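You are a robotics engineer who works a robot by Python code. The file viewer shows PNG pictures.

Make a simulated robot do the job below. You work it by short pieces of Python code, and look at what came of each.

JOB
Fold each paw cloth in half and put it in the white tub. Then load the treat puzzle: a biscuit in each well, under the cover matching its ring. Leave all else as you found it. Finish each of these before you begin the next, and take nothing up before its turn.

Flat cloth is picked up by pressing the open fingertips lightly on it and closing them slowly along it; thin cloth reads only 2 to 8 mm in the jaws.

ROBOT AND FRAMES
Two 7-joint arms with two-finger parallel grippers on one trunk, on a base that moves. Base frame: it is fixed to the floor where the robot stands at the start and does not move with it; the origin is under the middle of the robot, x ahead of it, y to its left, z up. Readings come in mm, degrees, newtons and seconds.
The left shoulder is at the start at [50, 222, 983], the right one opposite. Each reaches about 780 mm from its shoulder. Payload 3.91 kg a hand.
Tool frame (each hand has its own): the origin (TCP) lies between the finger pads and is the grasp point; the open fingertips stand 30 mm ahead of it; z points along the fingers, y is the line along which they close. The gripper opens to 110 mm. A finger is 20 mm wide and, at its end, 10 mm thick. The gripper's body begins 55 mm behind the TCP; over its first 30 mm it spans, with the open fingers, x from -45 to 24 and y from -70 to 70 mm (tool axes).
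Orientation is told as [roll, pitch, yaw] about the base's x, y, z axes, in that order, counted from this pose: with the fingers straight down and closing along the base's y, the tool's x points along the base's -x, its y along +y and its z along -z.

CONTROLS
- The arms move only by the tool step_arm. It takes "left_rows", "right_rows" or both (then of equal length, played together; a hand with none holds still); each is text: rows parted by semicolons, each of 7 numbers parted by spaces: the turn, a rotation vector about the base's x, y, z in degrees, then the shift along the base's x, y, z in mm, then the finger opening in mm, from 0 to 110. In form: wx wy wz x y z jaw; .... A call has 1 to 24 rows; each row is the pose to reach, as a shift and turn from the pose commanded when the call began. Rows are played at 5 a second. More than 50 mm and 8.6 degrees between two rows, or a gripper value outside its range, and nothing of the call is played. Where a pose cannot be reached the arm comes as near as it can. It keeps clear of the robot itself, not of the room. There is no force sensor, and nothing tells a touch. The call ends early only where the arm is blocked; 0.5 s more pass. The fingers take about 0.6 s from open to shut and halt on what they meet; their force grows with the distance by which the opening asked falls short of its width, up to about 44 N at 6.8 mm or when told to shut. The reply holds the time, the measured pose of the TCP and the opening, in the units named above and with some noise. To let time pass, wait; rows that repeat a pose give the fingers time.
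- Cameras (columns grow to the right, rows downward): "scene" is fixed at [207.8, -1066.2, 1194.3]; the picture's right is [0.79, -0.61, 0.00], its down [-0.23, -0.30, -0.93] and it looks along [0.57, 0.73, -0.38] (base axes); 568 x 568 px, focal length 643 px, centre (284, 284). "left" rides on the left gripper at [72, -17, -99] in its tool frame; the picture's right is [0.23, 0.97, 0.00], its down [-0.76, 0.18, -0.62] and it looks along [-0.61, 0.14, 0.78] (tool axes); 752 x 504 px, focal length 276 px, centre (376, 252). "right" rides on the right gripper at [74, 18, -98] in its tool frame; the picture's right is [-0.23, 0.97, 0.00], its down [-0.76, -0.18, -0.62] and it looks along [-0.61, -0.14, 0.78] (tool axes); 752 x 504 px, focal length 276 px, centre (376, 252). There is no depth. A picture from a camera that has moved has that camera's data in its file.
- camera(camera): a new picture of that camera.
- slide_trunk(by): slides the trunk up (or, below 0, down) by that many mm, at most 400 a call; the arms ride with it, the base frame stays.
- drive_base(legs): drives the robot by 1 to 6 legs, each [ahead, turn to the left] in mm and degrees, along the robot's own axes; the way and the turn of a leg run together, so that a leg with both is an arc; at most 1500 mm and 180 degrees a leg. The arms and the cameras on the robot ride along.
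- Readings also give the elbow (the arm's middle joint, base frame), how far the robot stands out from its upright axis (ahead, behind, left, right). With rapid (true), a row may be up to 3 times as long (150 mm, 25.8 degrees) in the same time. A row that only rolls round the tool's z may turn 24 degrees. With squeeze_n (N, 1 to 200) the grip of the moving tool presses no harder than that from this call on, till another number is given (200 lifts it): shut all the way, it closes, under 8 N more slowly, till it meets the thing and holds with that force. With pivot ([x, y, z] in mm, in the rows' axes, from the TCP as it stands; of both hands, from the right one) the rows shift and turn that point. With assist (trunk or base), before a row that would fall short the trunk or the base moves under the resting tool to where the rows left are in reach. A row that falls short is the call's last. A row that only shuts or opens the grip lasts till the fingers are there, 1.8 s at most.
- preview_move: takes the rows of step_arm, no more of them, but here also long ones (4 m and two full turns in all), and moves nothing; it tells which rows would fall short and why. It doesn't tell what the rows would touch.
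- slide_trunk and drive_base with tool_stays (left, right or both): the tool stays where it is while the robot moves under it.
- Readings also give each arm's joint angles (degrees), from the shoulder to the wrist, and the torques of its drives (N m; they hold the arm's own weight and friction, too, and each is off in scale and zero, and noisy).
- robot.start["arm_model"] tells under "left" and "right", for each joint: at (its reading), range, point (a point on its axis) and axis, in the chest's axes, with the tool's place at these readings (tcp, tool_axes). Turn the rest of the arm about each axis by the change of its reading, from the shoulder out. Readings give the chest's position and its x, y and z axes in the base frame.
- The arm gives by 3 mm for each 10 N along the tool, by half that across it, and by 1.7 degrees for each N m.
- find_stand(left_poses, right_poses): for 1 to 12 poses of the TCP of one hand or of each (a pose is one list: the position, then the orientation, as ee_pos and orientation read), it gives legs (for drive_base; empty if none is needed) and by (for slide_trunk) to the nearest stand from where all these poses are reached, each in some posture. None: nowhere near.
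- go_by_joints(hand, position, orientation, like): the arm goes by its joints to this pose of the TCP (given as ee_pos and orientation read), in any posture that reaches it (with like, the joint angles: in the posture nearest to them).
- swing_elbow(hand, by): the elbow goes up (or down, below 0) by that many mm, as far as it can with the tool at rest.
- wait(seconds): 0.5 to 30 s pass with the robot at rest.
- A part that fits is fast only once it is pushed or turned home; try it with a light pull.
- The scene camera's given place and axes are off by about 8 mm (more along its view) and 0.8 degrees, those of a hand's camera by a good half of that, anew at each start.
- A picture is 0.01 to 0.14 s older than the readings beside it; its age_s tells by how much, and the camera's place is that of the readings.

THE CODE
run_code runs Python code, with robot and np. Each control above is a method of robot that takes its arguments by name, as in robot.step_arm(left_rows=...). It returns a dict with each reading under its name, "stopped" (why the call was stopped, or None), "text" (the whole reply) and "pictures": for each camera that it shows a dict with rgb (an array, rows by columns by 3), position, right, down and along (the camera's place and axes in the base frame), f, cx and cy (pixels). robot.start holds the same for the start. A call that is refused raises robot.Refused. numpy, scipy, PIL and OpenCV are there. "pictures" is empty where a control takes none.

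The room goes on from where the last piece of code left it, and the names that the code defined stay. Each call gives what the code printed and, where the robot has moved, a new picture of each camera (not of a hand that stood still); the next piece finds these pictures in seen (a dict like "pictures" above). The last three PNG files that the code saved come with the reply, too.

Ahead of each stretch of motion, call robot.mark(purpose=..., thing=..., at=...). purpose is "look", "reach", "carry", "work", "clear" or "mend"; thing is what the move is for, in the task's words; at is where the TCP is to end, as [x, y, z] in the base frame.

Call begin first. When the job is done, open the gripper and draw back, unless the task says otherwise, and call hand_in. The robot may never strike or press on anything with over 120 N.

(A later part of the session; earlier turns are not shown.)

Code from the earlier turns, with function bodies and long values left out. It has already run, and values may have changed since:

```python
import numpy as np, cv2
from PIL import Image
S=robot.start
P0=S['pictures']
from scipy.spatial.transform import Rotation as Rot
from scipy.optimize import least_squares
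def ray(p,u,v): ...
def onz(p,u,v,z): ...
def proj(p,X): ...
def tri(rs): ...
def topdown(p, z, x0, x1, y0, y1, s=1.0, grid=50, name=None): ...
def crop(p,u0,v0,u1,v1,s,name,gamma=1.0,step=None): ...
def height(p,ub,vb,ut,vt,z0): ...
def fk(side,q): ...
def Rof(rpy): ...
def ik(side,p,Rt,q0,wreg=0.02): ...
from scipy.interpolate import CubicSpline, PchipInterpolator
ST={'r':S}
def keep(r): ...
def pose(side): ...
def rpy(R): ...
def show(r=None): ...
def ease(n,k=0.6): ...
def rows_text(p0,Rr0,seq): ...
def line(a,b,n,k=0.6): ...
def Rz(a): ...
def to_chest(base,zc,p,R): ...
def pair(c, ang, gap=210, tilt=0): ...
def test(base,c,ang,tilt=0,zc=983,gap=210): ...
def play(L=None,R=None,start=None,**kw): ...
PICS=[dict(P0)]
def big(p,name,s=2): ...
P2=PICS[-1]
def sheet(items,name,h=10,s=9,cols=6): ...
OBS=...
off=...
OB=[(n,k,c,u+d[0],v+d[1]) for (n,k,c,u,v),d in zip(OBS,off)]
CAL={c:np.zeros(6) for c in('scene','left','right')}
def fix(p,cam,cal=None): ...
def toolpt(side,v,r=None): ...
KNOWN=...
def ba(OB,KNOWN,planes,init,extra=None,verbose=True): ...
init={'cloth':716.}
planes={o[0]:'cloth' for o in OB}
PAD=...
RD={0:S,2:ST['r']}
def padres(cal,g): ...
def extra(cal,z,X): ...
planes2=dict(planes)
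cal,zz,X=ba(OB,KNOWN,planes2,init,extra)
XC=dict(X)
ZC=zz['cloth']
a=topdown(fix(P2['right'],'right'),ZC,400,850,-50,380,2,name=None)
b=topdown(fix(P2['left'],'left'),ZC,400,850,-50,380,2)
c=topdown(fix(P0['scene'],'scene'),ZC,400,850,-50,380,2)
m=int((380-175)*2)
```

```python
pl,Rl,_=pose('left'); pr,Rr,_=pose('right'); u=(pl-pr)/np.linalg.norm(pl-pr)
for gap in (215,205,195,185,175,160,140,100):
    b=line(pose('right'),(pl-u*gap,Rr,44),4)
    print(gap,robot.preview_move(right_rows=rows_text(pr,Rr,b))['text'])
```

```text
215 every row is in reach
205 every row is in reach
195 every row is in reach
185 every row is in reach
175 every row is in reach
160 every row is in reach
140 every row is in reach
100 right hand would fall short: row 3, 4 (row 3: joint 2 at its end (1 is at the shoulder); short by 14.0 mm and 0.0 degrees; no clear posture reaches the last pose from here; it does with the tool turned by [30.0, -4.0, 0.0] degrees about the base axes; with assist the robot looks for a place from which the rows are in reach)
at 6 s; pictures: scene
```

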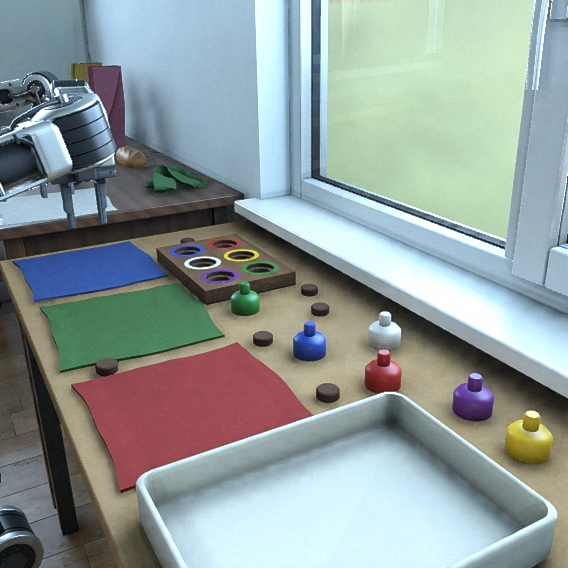

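```python
cB=np.array([644.8,175.5]); angB=-7.7
(pl,Rl),(pr,Rr)=pair((*cB,762),angB,210)
robot.mark(purpose='reach',thing='blue paw cloth',at=[round(float(v),1) for v in pl])
r=play(line(pose('left'),(pl,Rl,44),7,0.8),line(pose('right'),(pr,Rr,44),7,0.8)); show()
CMD={'left':(pl,Rl,44),'right':(pr,Rr,44)}; print(pl,pr, r['left_joint torques'], r['right_joint torques'])
```

```text
t 7.6 stopped None base [180.7, 3.3, -0.1] chest [177.0, 0.2, 983.1]
  left [659.9, 279.7, 762.1] [0.0, 0.0, 82.2] w 44.2 q [84.7, 52.0, -88.2, 91.2, -93.3, 87.7, -58.7] elb [424.0, 445.0, 965.0]
  right [631.1, 71.4, 761.9] [-0.1, -0.2, -97.8] w 44.2 q [92.2, -1.5, -99.4, 70.9, -84.7, 82.0, -10.2] elb [525.0, -193.0, 991.0]
[658.9 279.6 762. ] [630.7  71.4 762. ] [11.79, 0.82, 5.51, 0.5, 0.09, 0.01, -0.03] [10.72, 1.28, 6.71, 0.04, 0.04, -0.03, 0.02]
at 8 s; pictures: scene, right, left
```

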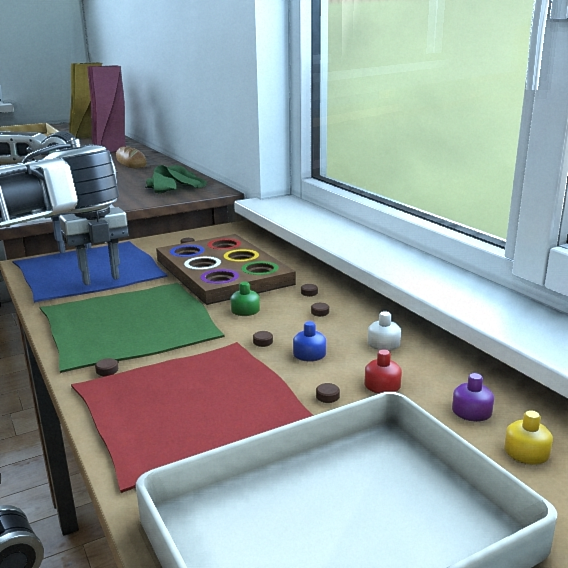

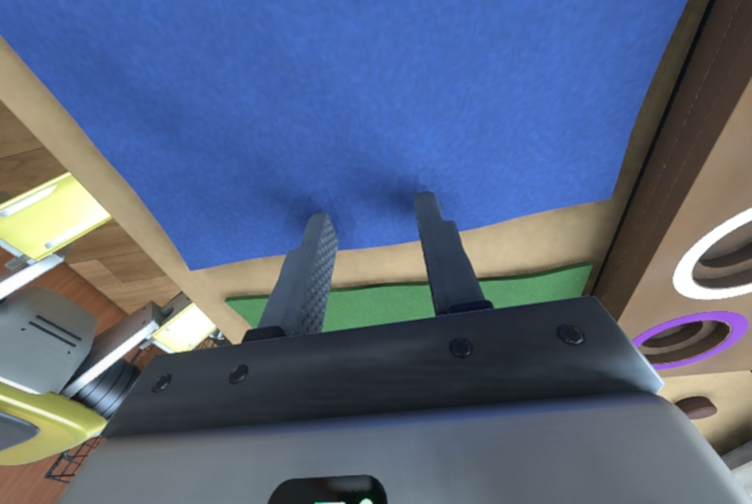

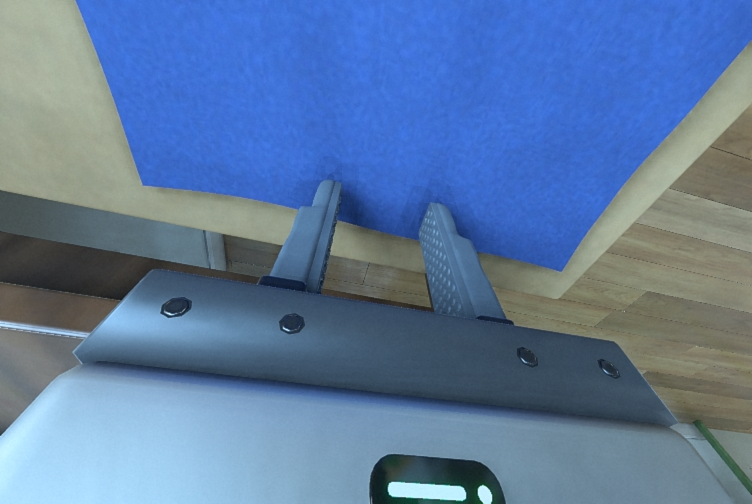

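```python
PICS.append(dict(seen)); P3=PICS[-1]; RD[3]=ST['r']
new=[(n,3,c,*proj(fix(P3[c],c),XC[n])) for n,c in [('bn-','right'),('bf-','right'),('gn+','right'),('gf+','right'),('bn+','left'),('bf+','left')]]
sheet([(f'{n} {u:.1f} {v:.1f}',PICS[k][c],(u,v)) for (n,k,c,u,v) in new],'sheet.png',s=12)
crop(P3['scene'],0,130,180,310,6,'c1.png',step=20);
```

```text
at 8 s; pictures: sheet.png, c1.png
```

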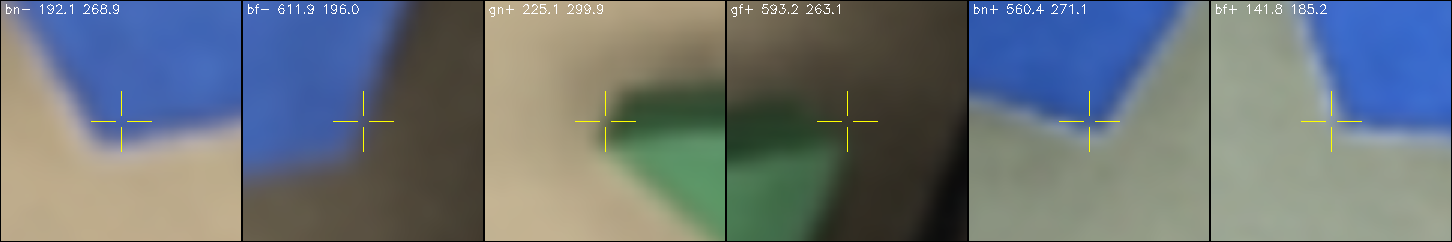

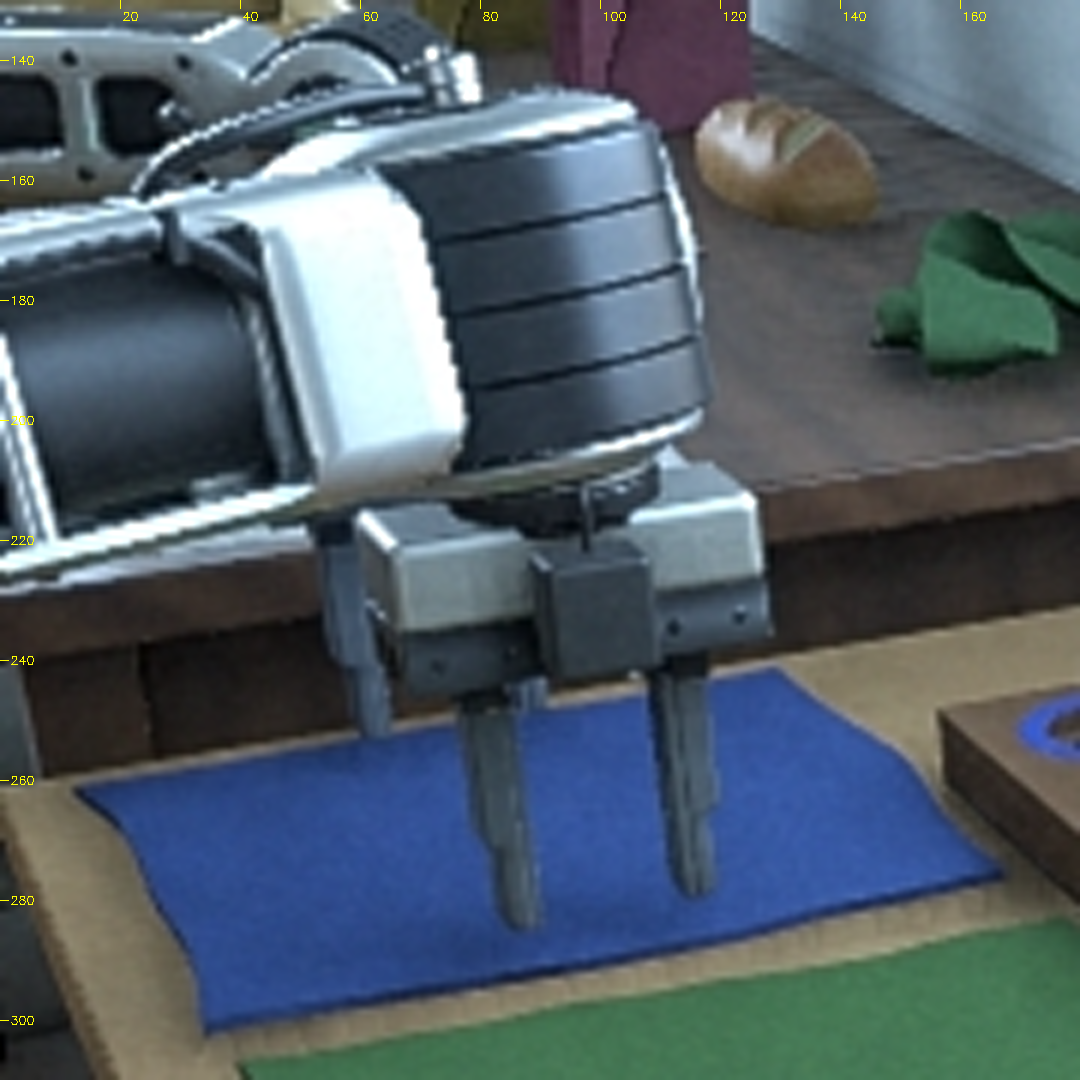

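```python
for (n,k,c,u,v),d in zip(new,[(-1.7,2.7),(-1.2,3.2),(-.7,2),(-.3,1.3),(1.1,1.4),(.9,.9)]): OB.append((n,k,c,u+d[0],v+d[1]))
KNOWN+=[(toolpt('right',[0,-27,30]),3,'scene',86.7,284.3),(toolpt('right',[0,27,30]),3,'scene',115.7,278.8),(toolpt('left',[0,27,30]),3,'scene',62.3,252.3)]
init.update(XC)
cal,zz,X=ba(OB,KNOWN,planes2,init,extra)
print(np.array(padres(cal,[zz['g0'],zz['g1'],zz['g2']])).reshape(-1,2).T)
for n in X: print(n,X[n])
CAL.update(cal); XC=dict(X); ZC=zz['cloth']
for s,(a,b) in {'left':('bn+','bf+'),'right':('bn-','bf-')}.items():
    p=fix(P3[s],s); m=np.mean([onz(p,o[3],o[4],ZC) for o in OB if o[1]==3 and o[0] in(a,b)],0)
    print(s,'edge mid in tool',pose(s)[1].T@(m-pose(s)[0]))
```

```text
rms 0.2708985405110594 known [ 0.9  0.4  0.1 -0.2  0.8  0.4 -0.7  0.6  0.8 -0.4 -0.1 -0.4  0.6  0. ]
scene [-6.72, -3.42, 19.09, -0.12, -0.4, 0.7]
left [-2.83, 1.57, 3.68, 0.26, -0.04, -0.18]
right [1.3, -4.17, 1.82, -0.25, -0.32, -0.24]
{'cloth': np.float64(724.7179880622831), 'g0': np.float64(9.690168766285614), 'g1': np.float64(0.7461864874676282), 'g2': np.float64(30.02714418811552)} sd [0.7 0.2 0.2 0.6]
worst [(('bn-', 0, 'left'), np.float64(0.7)), (('bn+', 0, 'scene'), np.float64(0.6)), (('rf+', 0, 'scene'), np.float64(0.6)), (('gn+', 0, 'left'), np.float64(0.6)), (('bf-', 0, 'scene'), np.float64(0.5))]
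[[-0.5  0.4  0.2  2.   1.9  0.7  0.  -0.  -0.2 -1.3 -1.9 -1.5]
 [-0.8  0.   0.  -0.5 -0.6 -0.8  0.3 -0.   0.2  1.   1.   0.6]]
bf+ [786.1 282.  724.7]
bf- [751.9  34.9 724.8]
bn+ [536.  319.1 724.7]
bn- [502.9  72.8 725. ]
gf+ [747.9 -13.5 724.6]
gf- [ 696.8 -257.4  724.7]
gn+ [502.4  40.1 724.6]
gn- [ 450.1 -203.3  724.6]
rf+ [ 697.5 -292.6  724.8]
rn+ [ 448.3 -251.4  724.7]
rn- [ 409.6 -497.1  724.6]
left edge mid in tool [-21.    2.1  37.4]
right edge mid in tool [-18.7  -2.   37.3]
at 8 s; pictures: none, as the robot has not moved
```

```python
robot.mark(purpose='reach',thing='blue paw cloth',at=[658.4,279.7,752])
d=np.array([-1.5,0.2,-10])
L=line(pose('left'),(pose('left')[0]+d,pose('left')[1],44),3); R=line(pose('right'),(pose('right')[0]+d,pose('right')[1],44),3)
L=[(p,Q,44) for p,Q,_ in L]; R=[(p,Q,44) for p,Q,_ in R]
r=play(L,R); show(); CMD={'left':L[-1],'right':R[-1]}
print(L[-1][0],R[-1][0], r['left_joint torques'], r['right_joint torques'])
```

```text
t 8.6 stopped None base [180.7, 3.3, -0.1] chest [176.6, 0.1, 983.3]
  left [658.2, 279.4, 754.0] [-0.1, 0.0, 82.2] w 44.2 q [83.7, 52.1, -88.5, 91.4, -93.9, 86.6, -58.6] elb [423.0, 446.0, 962.0]
  right [630.4, 71.8, 754.1] [-0.1, -0.1, -97.8] w 44.2 q [91.4, -1.7, -99.9, 70.7, -85.3, 81.2, -10.1] elb [525.0, -193.0, 987.0]
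[658.4 279.9 752.1] [629.6  71.6 751.9] [9.96, -0.02, 4.65, -0.26, 0.02, -0.12, -0.04] [9.06, -0.25, 5.06, -0.33, 0.14, -0.08, -0.01]
at 9 s; pictures: scene, right, left
```

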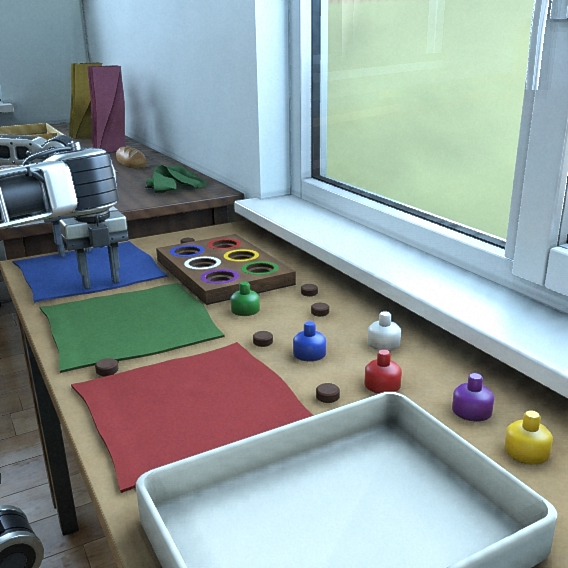

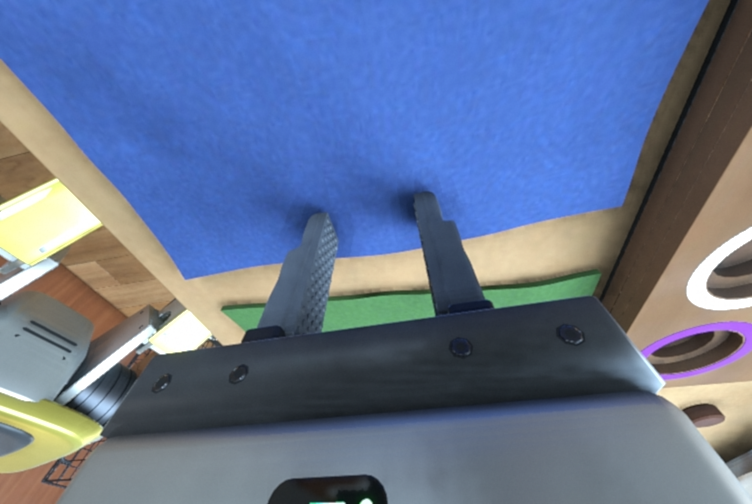

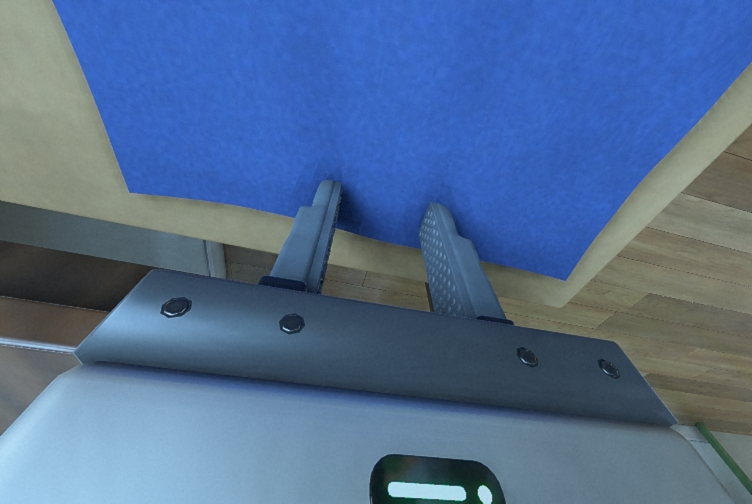

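```python
robot.mark(purpose='work',thing='blue paw cloth',at=[658.4,279.7,752])
js=list(np.linspace(40,0,11))
L=[(CMD['left'][0],CMD['left'][1],j) for j in js]; R=[(CMD['right'][0],CMD['right'][1],j) for j in js]
r=play(L,R,start=CMD); show(); CMD={'left':L[-1],'right':R[-1]}
```

```text
t 13.4 stopped None base [180.7, 3.3, -0.1] chest [176.6, 0.1, 983.1]
  left [657.9, 279.2, 753.8] [0.0, -0.1, 82.1] w 4.2 q [83.7, 52.0, -88.5, 91.5, -94.0, 86.7, -58.6] elb [423.0, 446.0, 962.0]
  right [629.4, 72.1, 754.0] [0.2, 0.3, -97.8] w 4.2 q [91.4, -1.3, -99.9, 71.6, -85.6, 80.7, -9.6] elb [525.0, -194.0, 987.0]
at 13 s; pictures: scene, right, left
```

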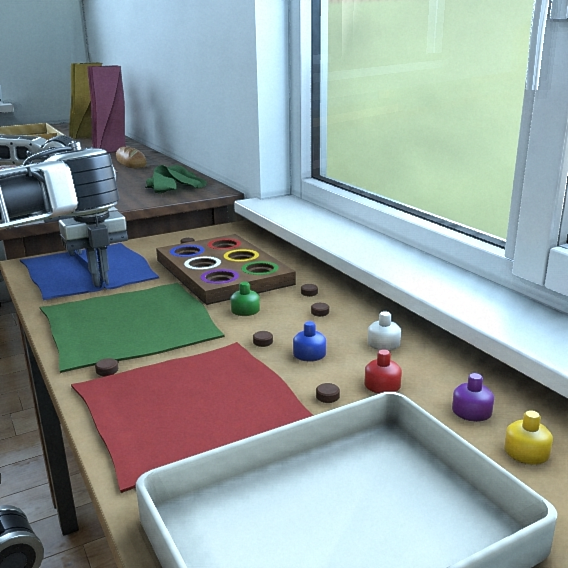

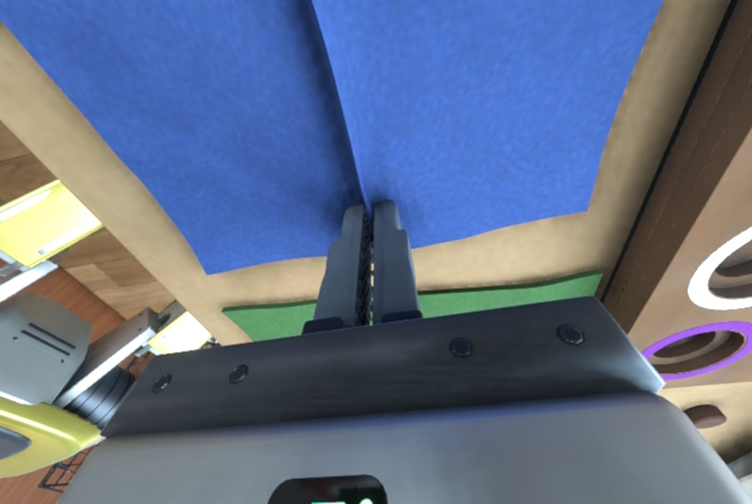

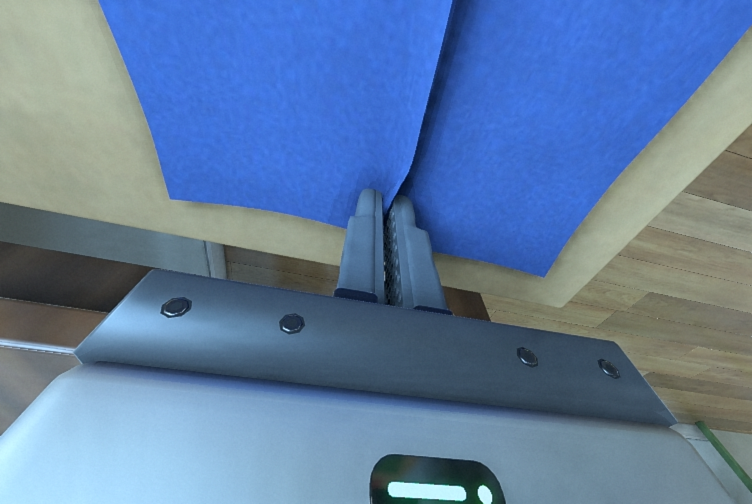

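```python
PICS.append(dict(seen)); P=PICS[-1]; RD[len(PICS)-1]=ST['r']
for s,uv in {'left':[(170,199.5),(544,277)],'right':[(207,274),(588,211)]}.items():
    print(s,[pose(s)[1].T@(onz(fix(P[s],s),*x,ZC)-pose(s)[0]) for x in uv])
up=np.array([0,0,183.])
L=line(CMD['left'],(CMD['left'][0]+up,CMD['left'][1],0),12,0.9); R=line(CMD['right'],(CMD['right'][0]+up,CMD['right'][1],0),12,0.9)
pv=robot.preview_move(left_rows=rows_text(*CMD['left'][:2],L),right_rows=rows_text(*CMD['right'][:2],R))['text']; print(pv)
if pv.startswith('every'):
    robot.mark(purpose='work',thing='blue paw cloth',at=[round(float(v),1) for v in L[-1][0]])
    r=play(L,R,start=CMD); show(); CMD={'left':L[-1],'right':R[-1]}
```

```text
left [array([ -18.5, -106.3,   29.1]), array([-22.6, 111.2,  29.1])]
right [array([ -14.9, -110.1,   28.8]), array([-19.8, 109.6,  29.6])]
every row is in reach
t 16.2 stopped None base [180.7, 3.3, -0.1] chest [177.0, 0.2, 983.1]
  left [658.1, 279.2, 935.1] [0.0, -0.2, 82.1] w 4.2 q [105.8, 48.6, -86.4, 85.3, -80.8, 106.2, -59.8] elb [429.0, 433.0, 1042.0]
  right [629.7, 71.9, 935.1] [0.2, 0.1, -97.9] w 4.2 q [108.4, -2.9, -88.4, 64.3, -73.7, 98.3, -13.3] elb [508.0, -186.0, 1077.0]
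at 16 s; pictures: scene, right, left
```

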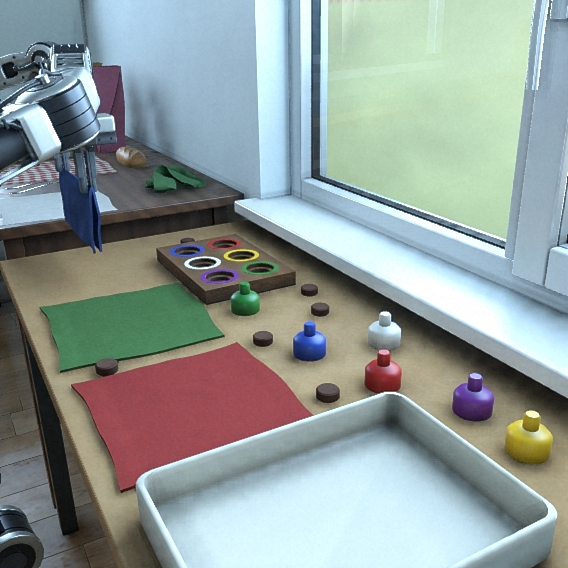

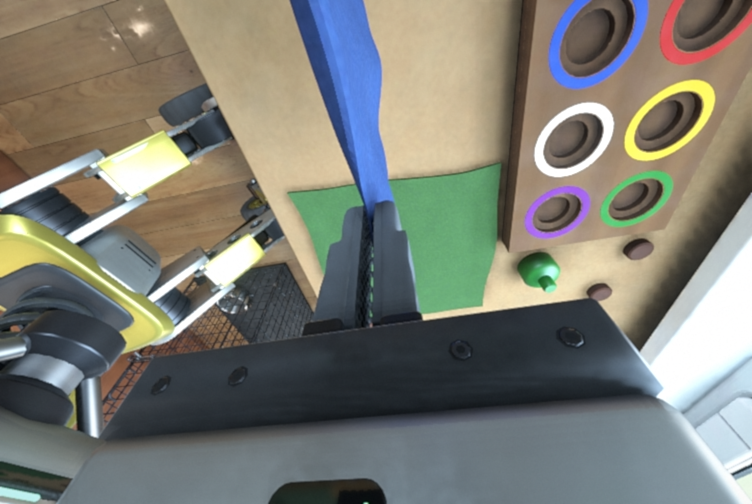

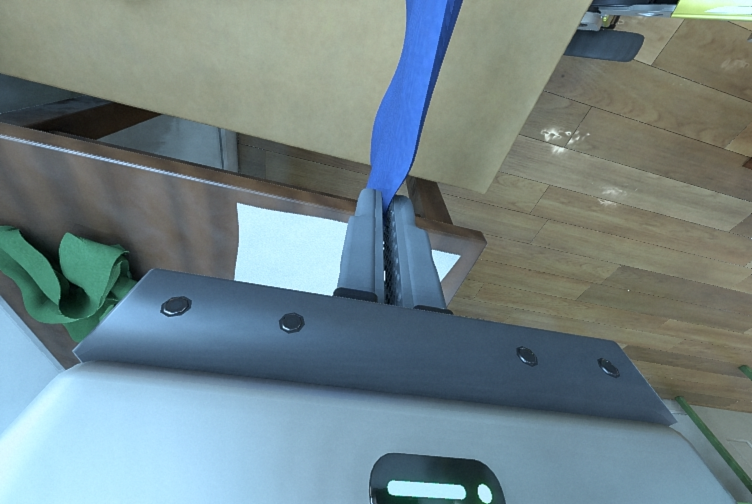

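```python
PICS.append(dict(seen)); P=PICS[-1]; RD[len(PICS)-1]=ST['r']; print(len(PICS)-1)
crop(P['scene'],20,130,150,270,7,'c1.png',step=10)
scf=fix(P0['scene'],'scene')
for k,(u,v) in {'nl':(141,478),'fl':(393,393),'fr':(553,514),'n':(185,568),'r':(448,568),'l1':(200,455),'l2':(340,408.5),'f1':(420,408),'f2':(520,482)}.items(): print(k,onz(scf,u,v,768))
print(tri([ray(scf,553,514),ray(fix(P0['right'],'right'),115,390)]),tri([ray(scf,141,478),ray(fix(P0['right'],'right'),129,267)]))
print(height(scf,549,555,556,515,721),height(scf,140,521,136,484,721))
pr=fix(P['right'],'right'); print('crate corner',onz(pr,285,263,0),onz(pr,315,312,0),onz(pr,245,268,0))
crop(P['right'],0,150,330,504,4,'c2.png',step=20);
```

```text
5
nl [ 415.2 -544.3  768. ]
fl [ 726.2 -592.9  768. ]
fr [ 688.4 -827.5  768. ]
n [ 392.6 -672.1  768. ]
r [ 563.6 -808.2  768. ]
l1 [ 480.4 -549.6  768. ]
l2 [ 653.5 -577.4  768. ]
f1 [ 726.7 -635.3  768. ]
f2 [ 703.5 -783.2  768. ]
(array([ 687.6, -827.7,  767.5]), [0.9, 0.9]) (array([ 415.4, -543.9,  767.7]), [0.1, 0.1])
(array([ 688.8, -830.6,  721. ]), np.float64(47.58764057001872)) (array([ 406.9, -548.6,  721. ]), np.float64(46.47089981656677))
crate corner [ -86.2 -527.6    0. ] [-131.  -913.2    0. ] [-293.1 -484.4    0. ]
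at 16 s; pictures: c1.png, c2.png
```

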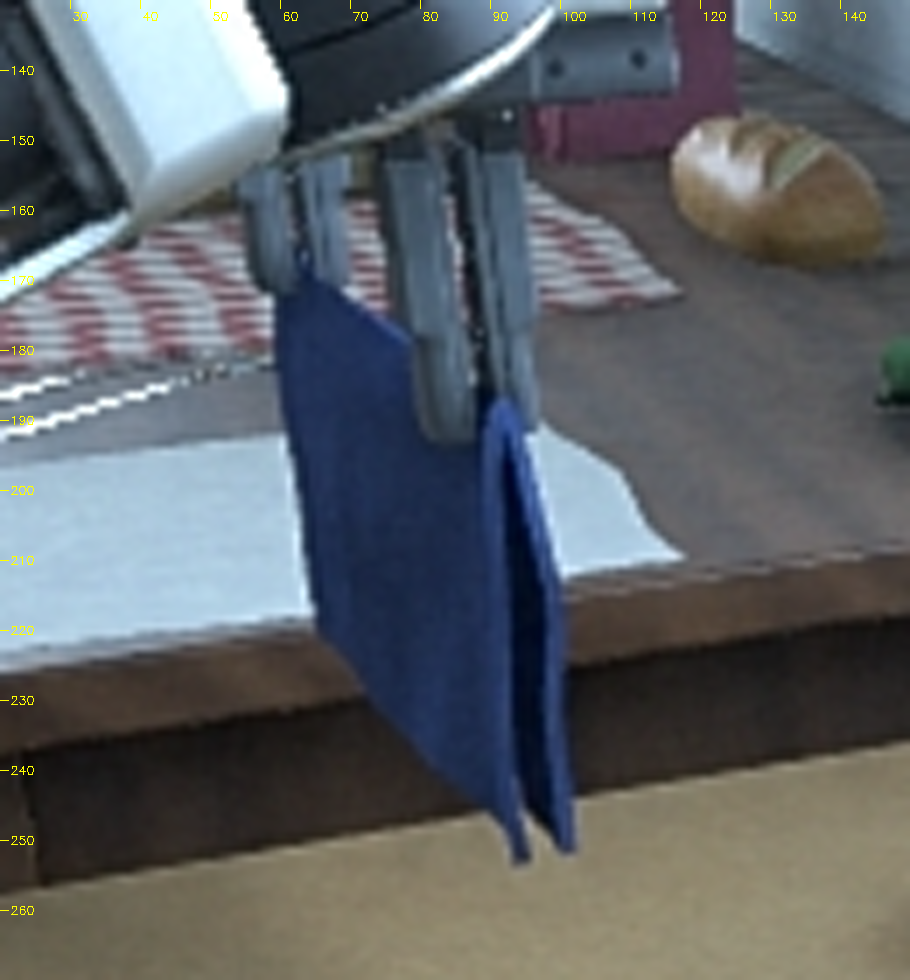

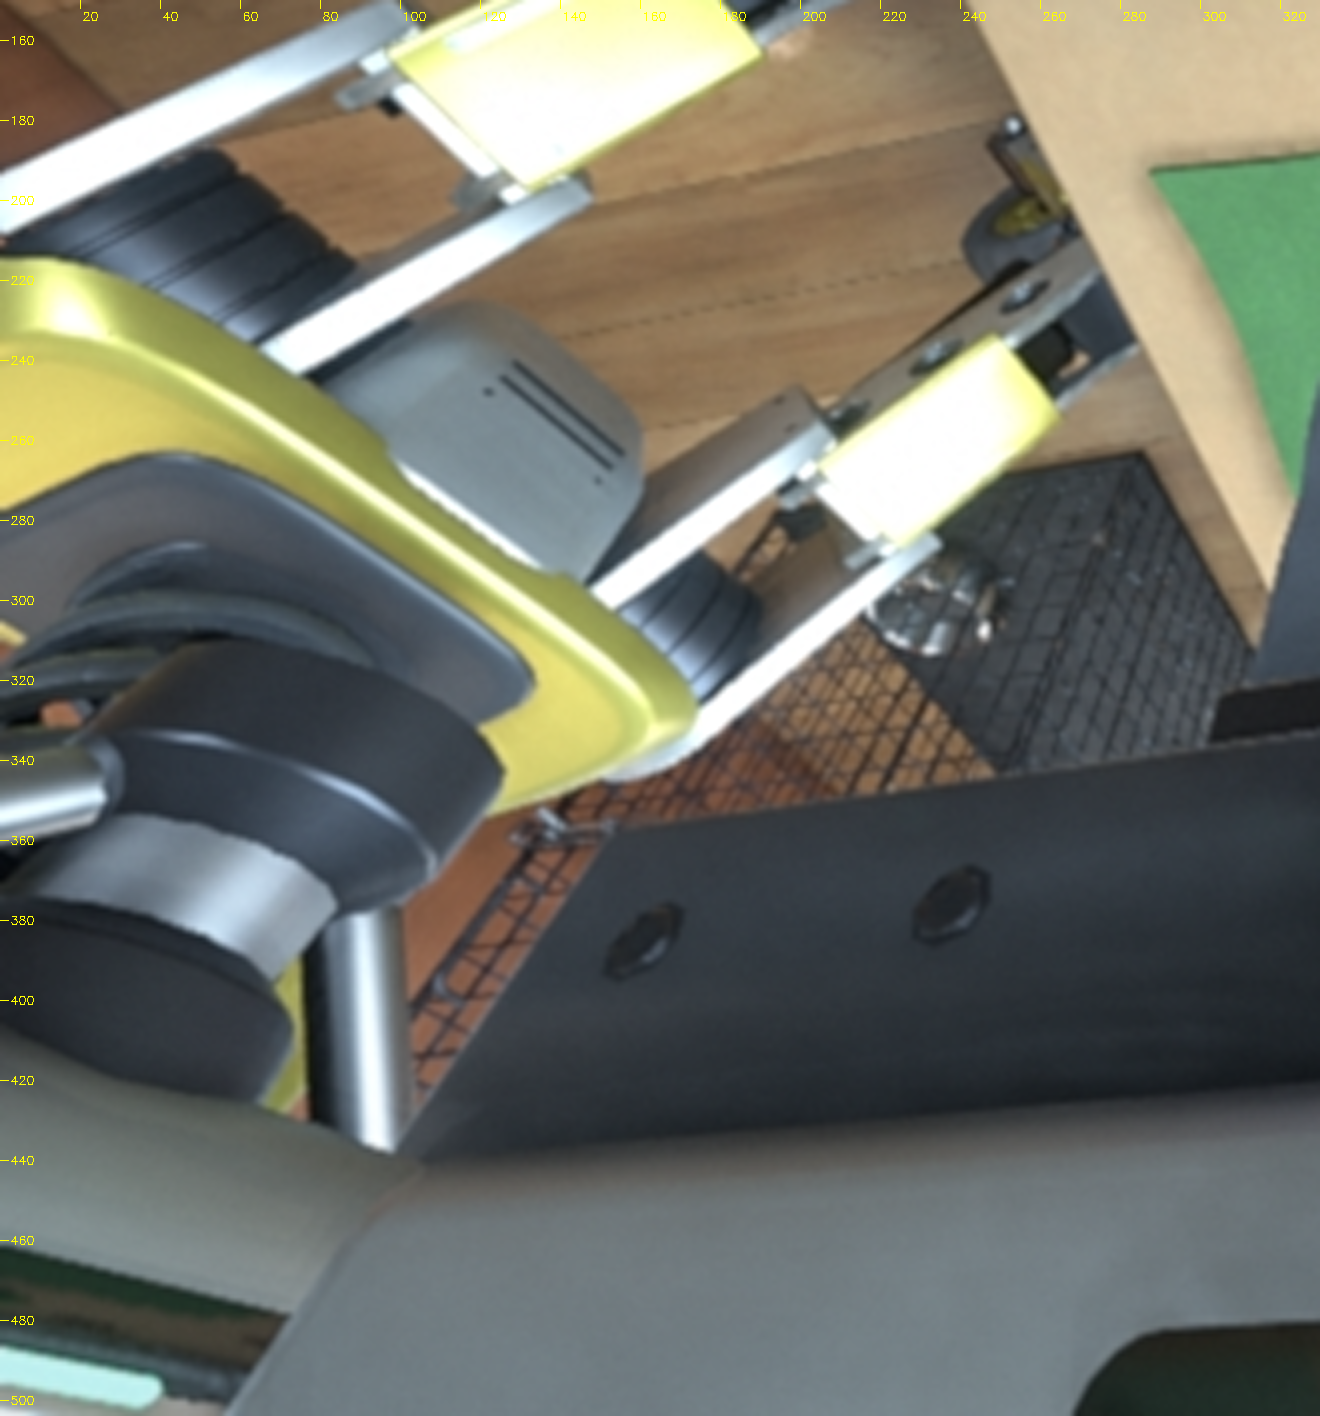

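```python
def sym(p,a,b):
    f=lambda z: onz(p,*a,z[0])[1]+onz(p,*b,z[0])[1]
    z=least_squares(f,[700.]).x[0]; return onz(p,*a,z)-[177,0,0],onz(p,*b,z)-[177,0,0]
print('pelvis corners',sym(pr,(22,215),(174,327)))
print('thigh outer top',sym(pr,(100,152),(233,286)))
print('thigh inner',sym(pr,(146,197),(200,247)))
print('gray box',sym(pr,(122,226),(160,262)))
print('table edge',[onz(pr,*x,721) for x in [(165,0),(243,150),(315,290)]], onz(fix(P['left'],'left'),487,193,721),onz(scf,107,568,721))
```

```text
pelvis corners (array([-50.2, 136. , 700.7]), array([ -52.8, -136. ,  700.7]))
thigh outer top (array([ 11.8, 163.5, 585.1]), array([   9.3, -163.5,  585.1]))
thigh inner (array([-42. ,  69.3, 532.5]), array([-33.3, -69.3, 532.5]))
gray box (array([-81.7,  47.8, 585.8]), array([-87.8, -47.8, 585.8]))
table edge [array([501.8, 227.3, 721. ]), array([483.5, 102.2, 721. ]), array([ 449. , -124.5,  721. ])] [518.  348.2 721. ] [ 355.6 -585.   721. ]
at 16 s; pictures: none, as the robot has not moved
```

```python
def basepose():
    r=ST['r']; c=r['chest position']; ax=r['chest axes'][0]
    # heading from the hands' readings is finer than the chest axes
    return np.array([c[0],c[1],r['robot x, y, heading'][2]])
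def arc_to(b0,b1):
    d=np.array(b1[:2])-b0[:2]; ch=np.degrees(np.arctan2(d[1],d[0])); half=b1[2]-ch
    L=np.linalg.norm(d)*(np.radians(half)/np.sin(np.radians(half)) if abs(half)>1e-3 else 1)
    return [[0,round(float(ch-half-b0[2]),1)],[round(float(L),1),round(float(2*half),1)]]
TA=np.array([0.988,-0.157,0]); TB=np.array([0.157,0.988,0]); TC=np.array([555.2,-684.6,0]); angT=-99.0
TUBSTAND=(225,-320,-65)
for nm,b,z,t in [('start',-77,725+128+30,0),('end',60,725+12+27,-25)]:
    print(nm); test(TUBSTAND,TC+TB*b+[0,0,z],angT,t)
legs=arc_to(np.array([177,0.2,0.15]),TUBSTAND); print(legs)
robot.mark(purpose='carry',thing='blue paw cloth',at=[668,-641,764])
r=keep(robot.drive_base(legs=legs)); show()
```

```text
start
   left [ 592.5  189.1 -100. ] [ 95.5  20.  -80.2  48.2 -93.9 102.1 -95.7] 0.0 elb [334.9 305.2  30.9]
   right [ 475.1   15.  -100. ] [ 93.8   6.2 -77.7  72.8 -90.1 103.2  11. ] 0.0 elb [ 347.  -235.2   24.1]
end
   left [ 479.   265.8 -219. ] [  74.7   66.2  -80.3  108.2 -100.8   63.   -81.5] 0.0 elb [184.  486.7 -33.2]
   right [ 361.5   91.7 -219. ] [  80.4  -10.3  -91.    91.6 -117.4  108.6   42.8] 0.0 elb [ 335.2 -149.2  -48.3]
[[0, -98.1], [328.3, 32.9]]
t 27.4 stopped stopped in leg 2: the robot was blocked (the scanner: something stands in the base's way); the commanded pose is now the measured one base [223.7, -286.4, -65.2] chest [227.4, -284.3, 983.2]
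  left [682.4, -604.0, 935.0] [0.1, 0.0, 17.1] w 4.2 q [105.6, 48.7, -86.2, 85.2, -80.7, 106.3, -59.7] elb [726.0, -331.0, 1041.0]
  right [482.3, -665.7, 935.1] [0.1, 0.1, -163.0] w 4.2 q [108.4, -2.9, -88.4, 64.2, -73.7, 98.3, -13.5] elb [197.0, -663.0, 1077.0]
at 27 s; pictures: scene, right, left
```

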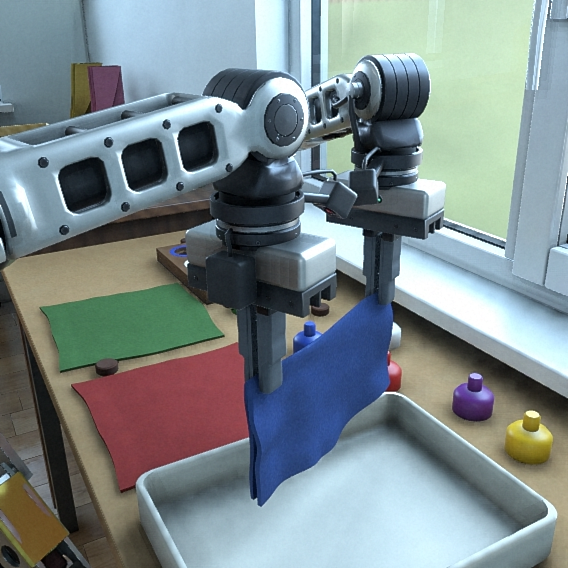

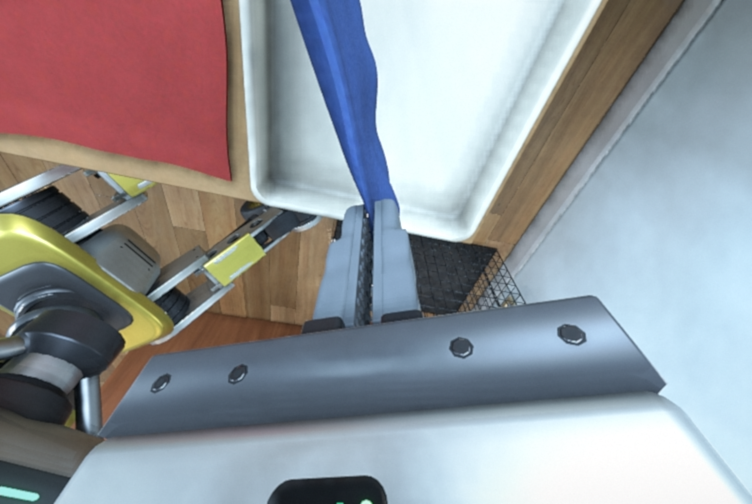

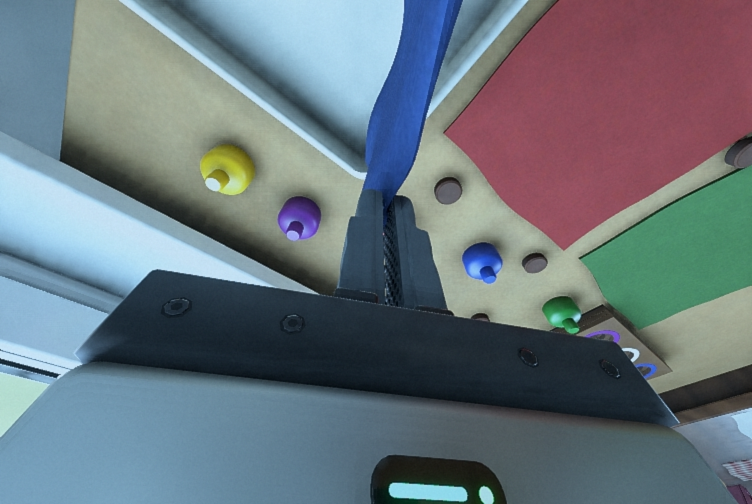

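```python
print(ST['r']['text'])
PICS.append(dict(seen)); P=PICS[-1]; RD[len(PICS)-1]=ST['r']
def tips_pair(c,ang,gap,tilt,jaw):
    # c: the point midway between the two hands' fingertips
    out=[]
    for p,R in pair(c,ang,gap,tilt): out.append((p-30*R[:,2],R,jaw))
    return out
def pair_state():
    l,r_=pose('left'),pose('right'); tl=l[0]+30*l[1][:,2]; tr=r_[0]+30*r_[1][:,2]
    d=tl-tr; return (tl+tr)/2, np.degrees(np.arctan2(d[1],d[0]))-90, np.linalg.norm(d)
c,ang,gap=pair_state(); print(c,ang,gap,(c-TC)@TA,(c-TC)@TB)
def tubpath(keys,n,gap):
    # keys: t, a, b, z, ang, tilt, jaw
    K=np.array(keys,float); f=PchipInterpolator(K[:,0],K[:,1:]); L=[];R=[]
    for t in np.linspace(K[0,0],K[-1,0],n+1)[1:]:
        a,b,z,an,ti,j=f(t); l,r_=tips_pair(TC+TA*a+TB*b+[0,0,z],an,gap,ti,max(0,j)); L.append(l);R.append(r_)
    return L,R
keys=[(0,(c-TC)@TA,(c-TC)@TB,c[2],ang,0,0),(1,17,(c-TC)@TB-7,c[2],ang-1.5,-.7,0),(7,1,-42,893,angT+1,-11,0),(10,0,-70,865,angT,-14,0),(13,0,-56,838,angT,-15,0),(16,0,-22,812,angT,-17,0),(18,0,-5,798,angT,-18,0),(24,0,60,738,angT,-25,0)]
L,R=tubpath(keys,24,gap)
print(robot.preview_move(left_rows=rows_text(*pose('left')[:2],L),right_rows=rows_text(*pose('right')[:2],R))['text'])
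a=topdown(fix(P['right'],'right'),768,330,800,-900,-480,2); b=topdown(fix(P['left'],'left'),768,330,800,-900,-480,2)
Image.fromarray(np.hstack([a,b])).save('top.png')
```

```text
time: 27.4
left_ee_pos: [682.4, -604.0, 935.0]
left_orientation: [0.1, 0.0, 17.1]
left_gripper_width: 4.2
left_joint angles: [105.6, 48.7, -86.2, 85.2, -80.7, 106.3, -59.7]
left_joint torques: [12.11, -1.25, 5.05, -0.86, -0.06, 0.1, 0.06]
left_elbow: [726.0, -331.0, 1041.0]
right_ee_pos: [482.3, -665.7, 935.1]
right_orientation: [0.1, 0.1, -163.0]
right_gripper_width: 4.2
right_joint angles: [108.4, -2.9, -88.4, 64.2, -73.7, 98.3, -13.5]
right_joint torques: [10.58, 3.21, 6.0, -0.79, 0.0, 0.15, -0.16]
right_elbow: [197.0, -663.0, 1077.0]
trunk travel left (down, up): [-225.0, 257.0]
robot x, y, heading: [223.7, -286.4, -65.2]
stands out: [540.0, 290.0, 500.0, 290.0]
chest position: [227.4, -284.3, 983.2]
chest axes: [[0.4219, -0.9066, 0.0], [0.9066, 0.4219, 0.0], [0.0, 0.0, 1.0]]
stopped in leg 2: the robot was blocked (the scanner: something stands in the base's way); the commanded pose is now the measured one
[ 582.4 -634.8  905.1] -72.83437670188637 209.3443632375108 19.036942742496375 53.42702295568338
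every row is in reach
at 27 s; pictures: scene, top.png
```

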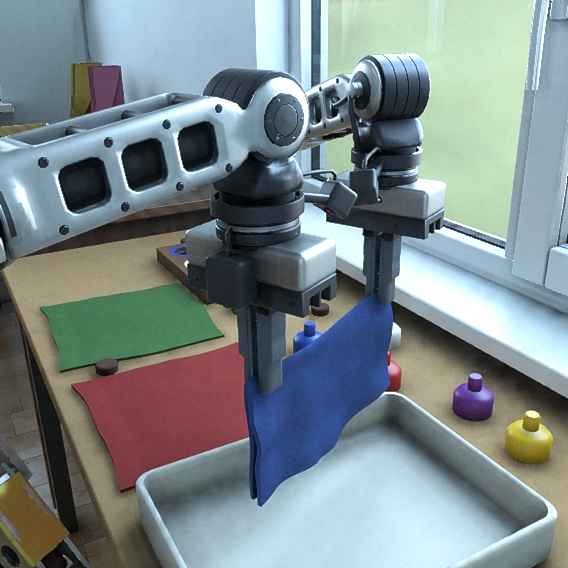

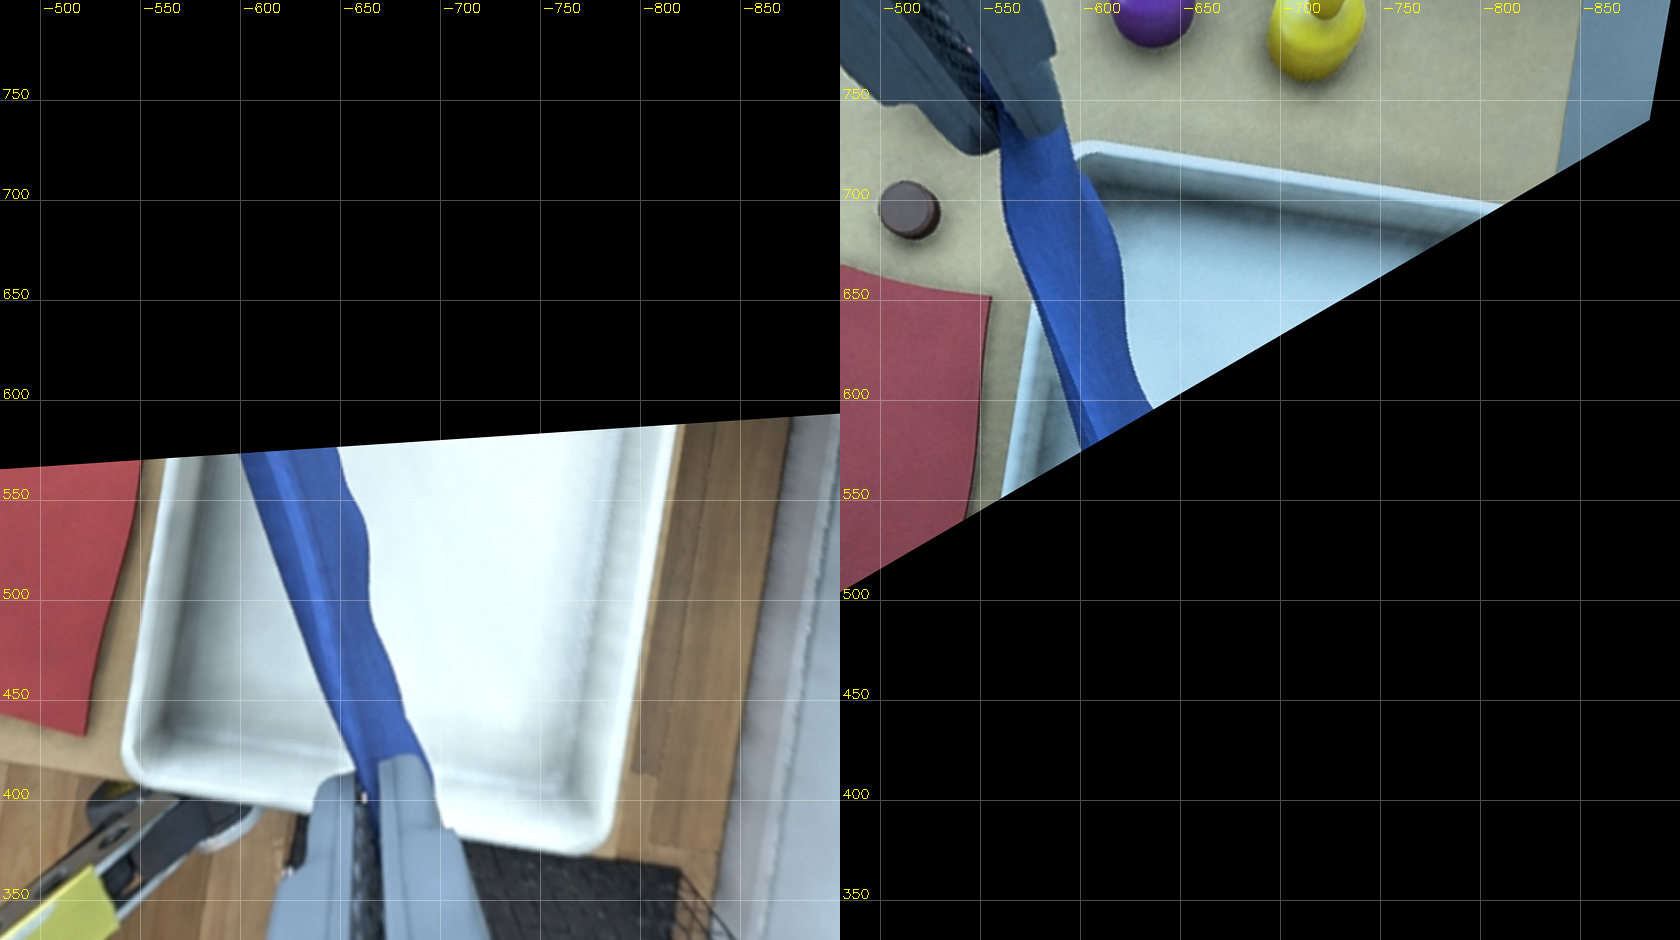

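```python
robot.mark(purpose='carry',thing='blue paw cloth',at=[round(float(v),1) for v in L[-1][0]])
r=play(L,R); show(); CMD={'left':L[-1],'right':R[-1]}; print(L[-1][0],R[-1][0])
```

```text
t 32.6 stopped None base [223.7, -286.4, -65.2] chest [227.4, -284.3, 983.2]
  left [669.2, -629.0, 765.8] [-25.0, -0.2, -9.0] w 4.2 q [80.1, 62.2, -86.0, 104.0, -99.6, 61.8, -81.0] elb [745.0, -269.0, 958.0]
  right [463.3, -596.1, 765.5] [25.2, 0.2, 171.2] w 4.2 q [101.1, -11.3, -108.1, 90.6, -97.2, 87.4, 45.7] elb [237.0, -648.0, 1032.0]
[ 670.  -629.2  765.2] [ 463.2 -596.4  765.2]
at 33 s; pictures: scene, right, left
```

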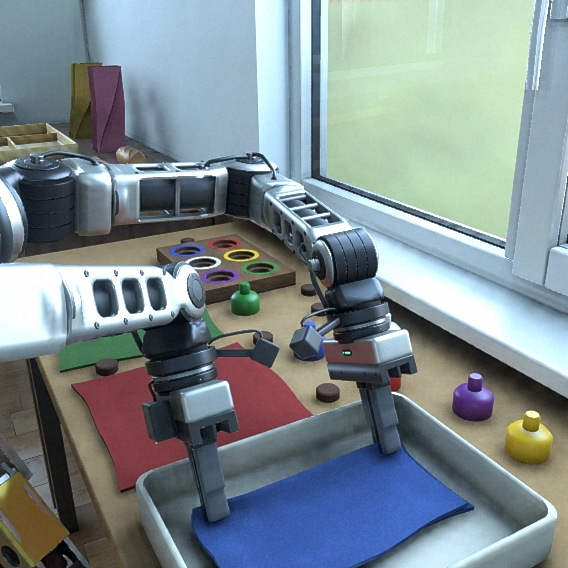

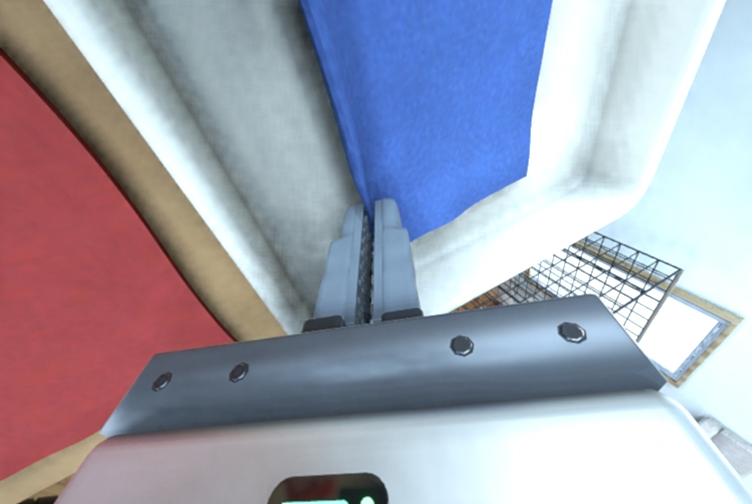

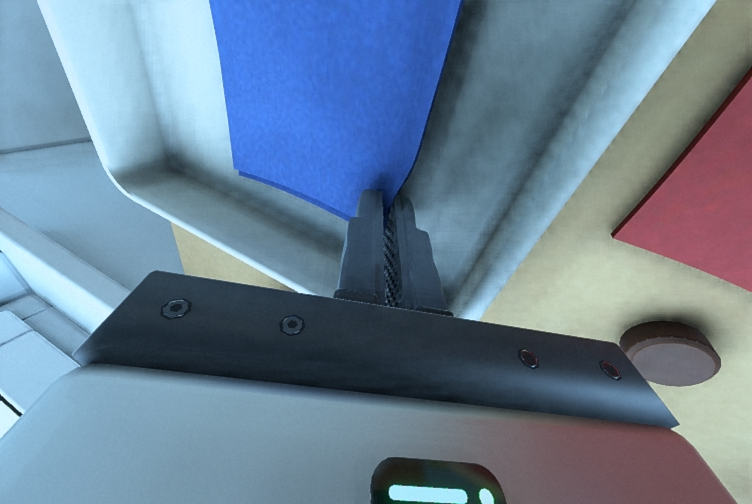

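```python
PICS.append(dict(seen)); RD[len(PICS)-1]=ST['r']
def basepose():
    r=ST['r']; c=r['chest position']; ax=r['chest axes'][0]
    return np.array([c[0],c[1],np.degrees(np.arctan2(ax[1],ax[0]))])
def cloth_grip(k):
    cs={n[1:]:XC[n][:2] for n in XC if n[0]==k}
    l=(cs['n+']+cs['f+'])/2; r_=(cs['n-']+cs['f-'])/2; d=l-r_
    return (l+r_)/2, np.degrees(np.arctan2(d[1],d[0]))-90
cG,angG=cloth_grip('g'); print(cG,angG,basepose())
def before_turn(c,ang,h):
    b=basepose(); M=Rz(b[2]-h)[:2,:2]; return b[:2]+M@(c-b[:2]), ang+b[2]-h
hG=8
c2,a2=before_turn(cG,angG,hG); c2=np.r_[c2,0]; print(c2,a2,(c2-TC)@TA,(c2-TC)@TB)
def release_keys(b,z,a2_,b2_,ang2):
    return [(0,0,b,z,angT,-25,0),(1,0,b+1,z+1,angT,-25,12),(2,0,b+2,z+3,angT,-25,22),(3,0,b+4,z+6,angT,-25,26),(5,0,b+11,z+24,angT,-24,26),(7,0,b+16,z+50,angT,-19,30),(13,a2_*.97,b2_,818,ang2-.5,-.5,44),(14,a2_,b2_,820,ang2,0,44)]
L,R=tubpath(release_keys(60,738,(c2-TC)@TA,(c2-TC)@TB,a2),14,gap)
def steps(j): return j
print([round(x[2],1) for x in L])
print(robot.preview_move(left_rows=rows_text(*CMD['left'][:2],L),right_rows=rows_text(*CMD['right'][:2],R))['text'])
robot.mark(purpose='clear',thing='blue paw cloth',at=[round(float(v),1) for v in L[-1][0]])
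r=play(L,R,start=CMD); show(); CMD={'left':L[-1],'right':R[-1]}
```

```text
[ 599.3 -108.5] -11.97772534014618 [ 227.4 -284.3  -65. ]
[ 504.  -588.8    0. ] -85.02451765678039 -65.62850435073138 86.59510246587683
[np.float64(12.0), np.float64(22.0), np.float64(26.0), np.float64(26.0), np.float64(26.0), np.float64(27.5), np.float64(30.0), np.float64(32.5), np.float64(35.5), np.float64(38.6), np.float64(41.3), np.float64(43.3), np.float64(44.0), np.float64(44.0)]
every row is in reach
t 35.9 stopped None base [223.7, -286.4, -65.2] chest [227.4, -284.2, 983.7]
  left [608.4, -579.6, 850.0] [0.0, 0.0, 4.8] w 44.2 q [95.0, 51.8, -85.6, 106.5, -84.7, 97.1, -55.0] elb [735.0, -323.0, 1003.0]
  right [399.5, -598.0, 849.7] [-0.1, 0.2, -174.9] w 44.2 q [101.2, 12.1, -90.9, 102.7, -79.0, 88.9, 20.2] elb [130.0, -704.0, 1041.0]
at 36 s; pictures: scene, right, left
```

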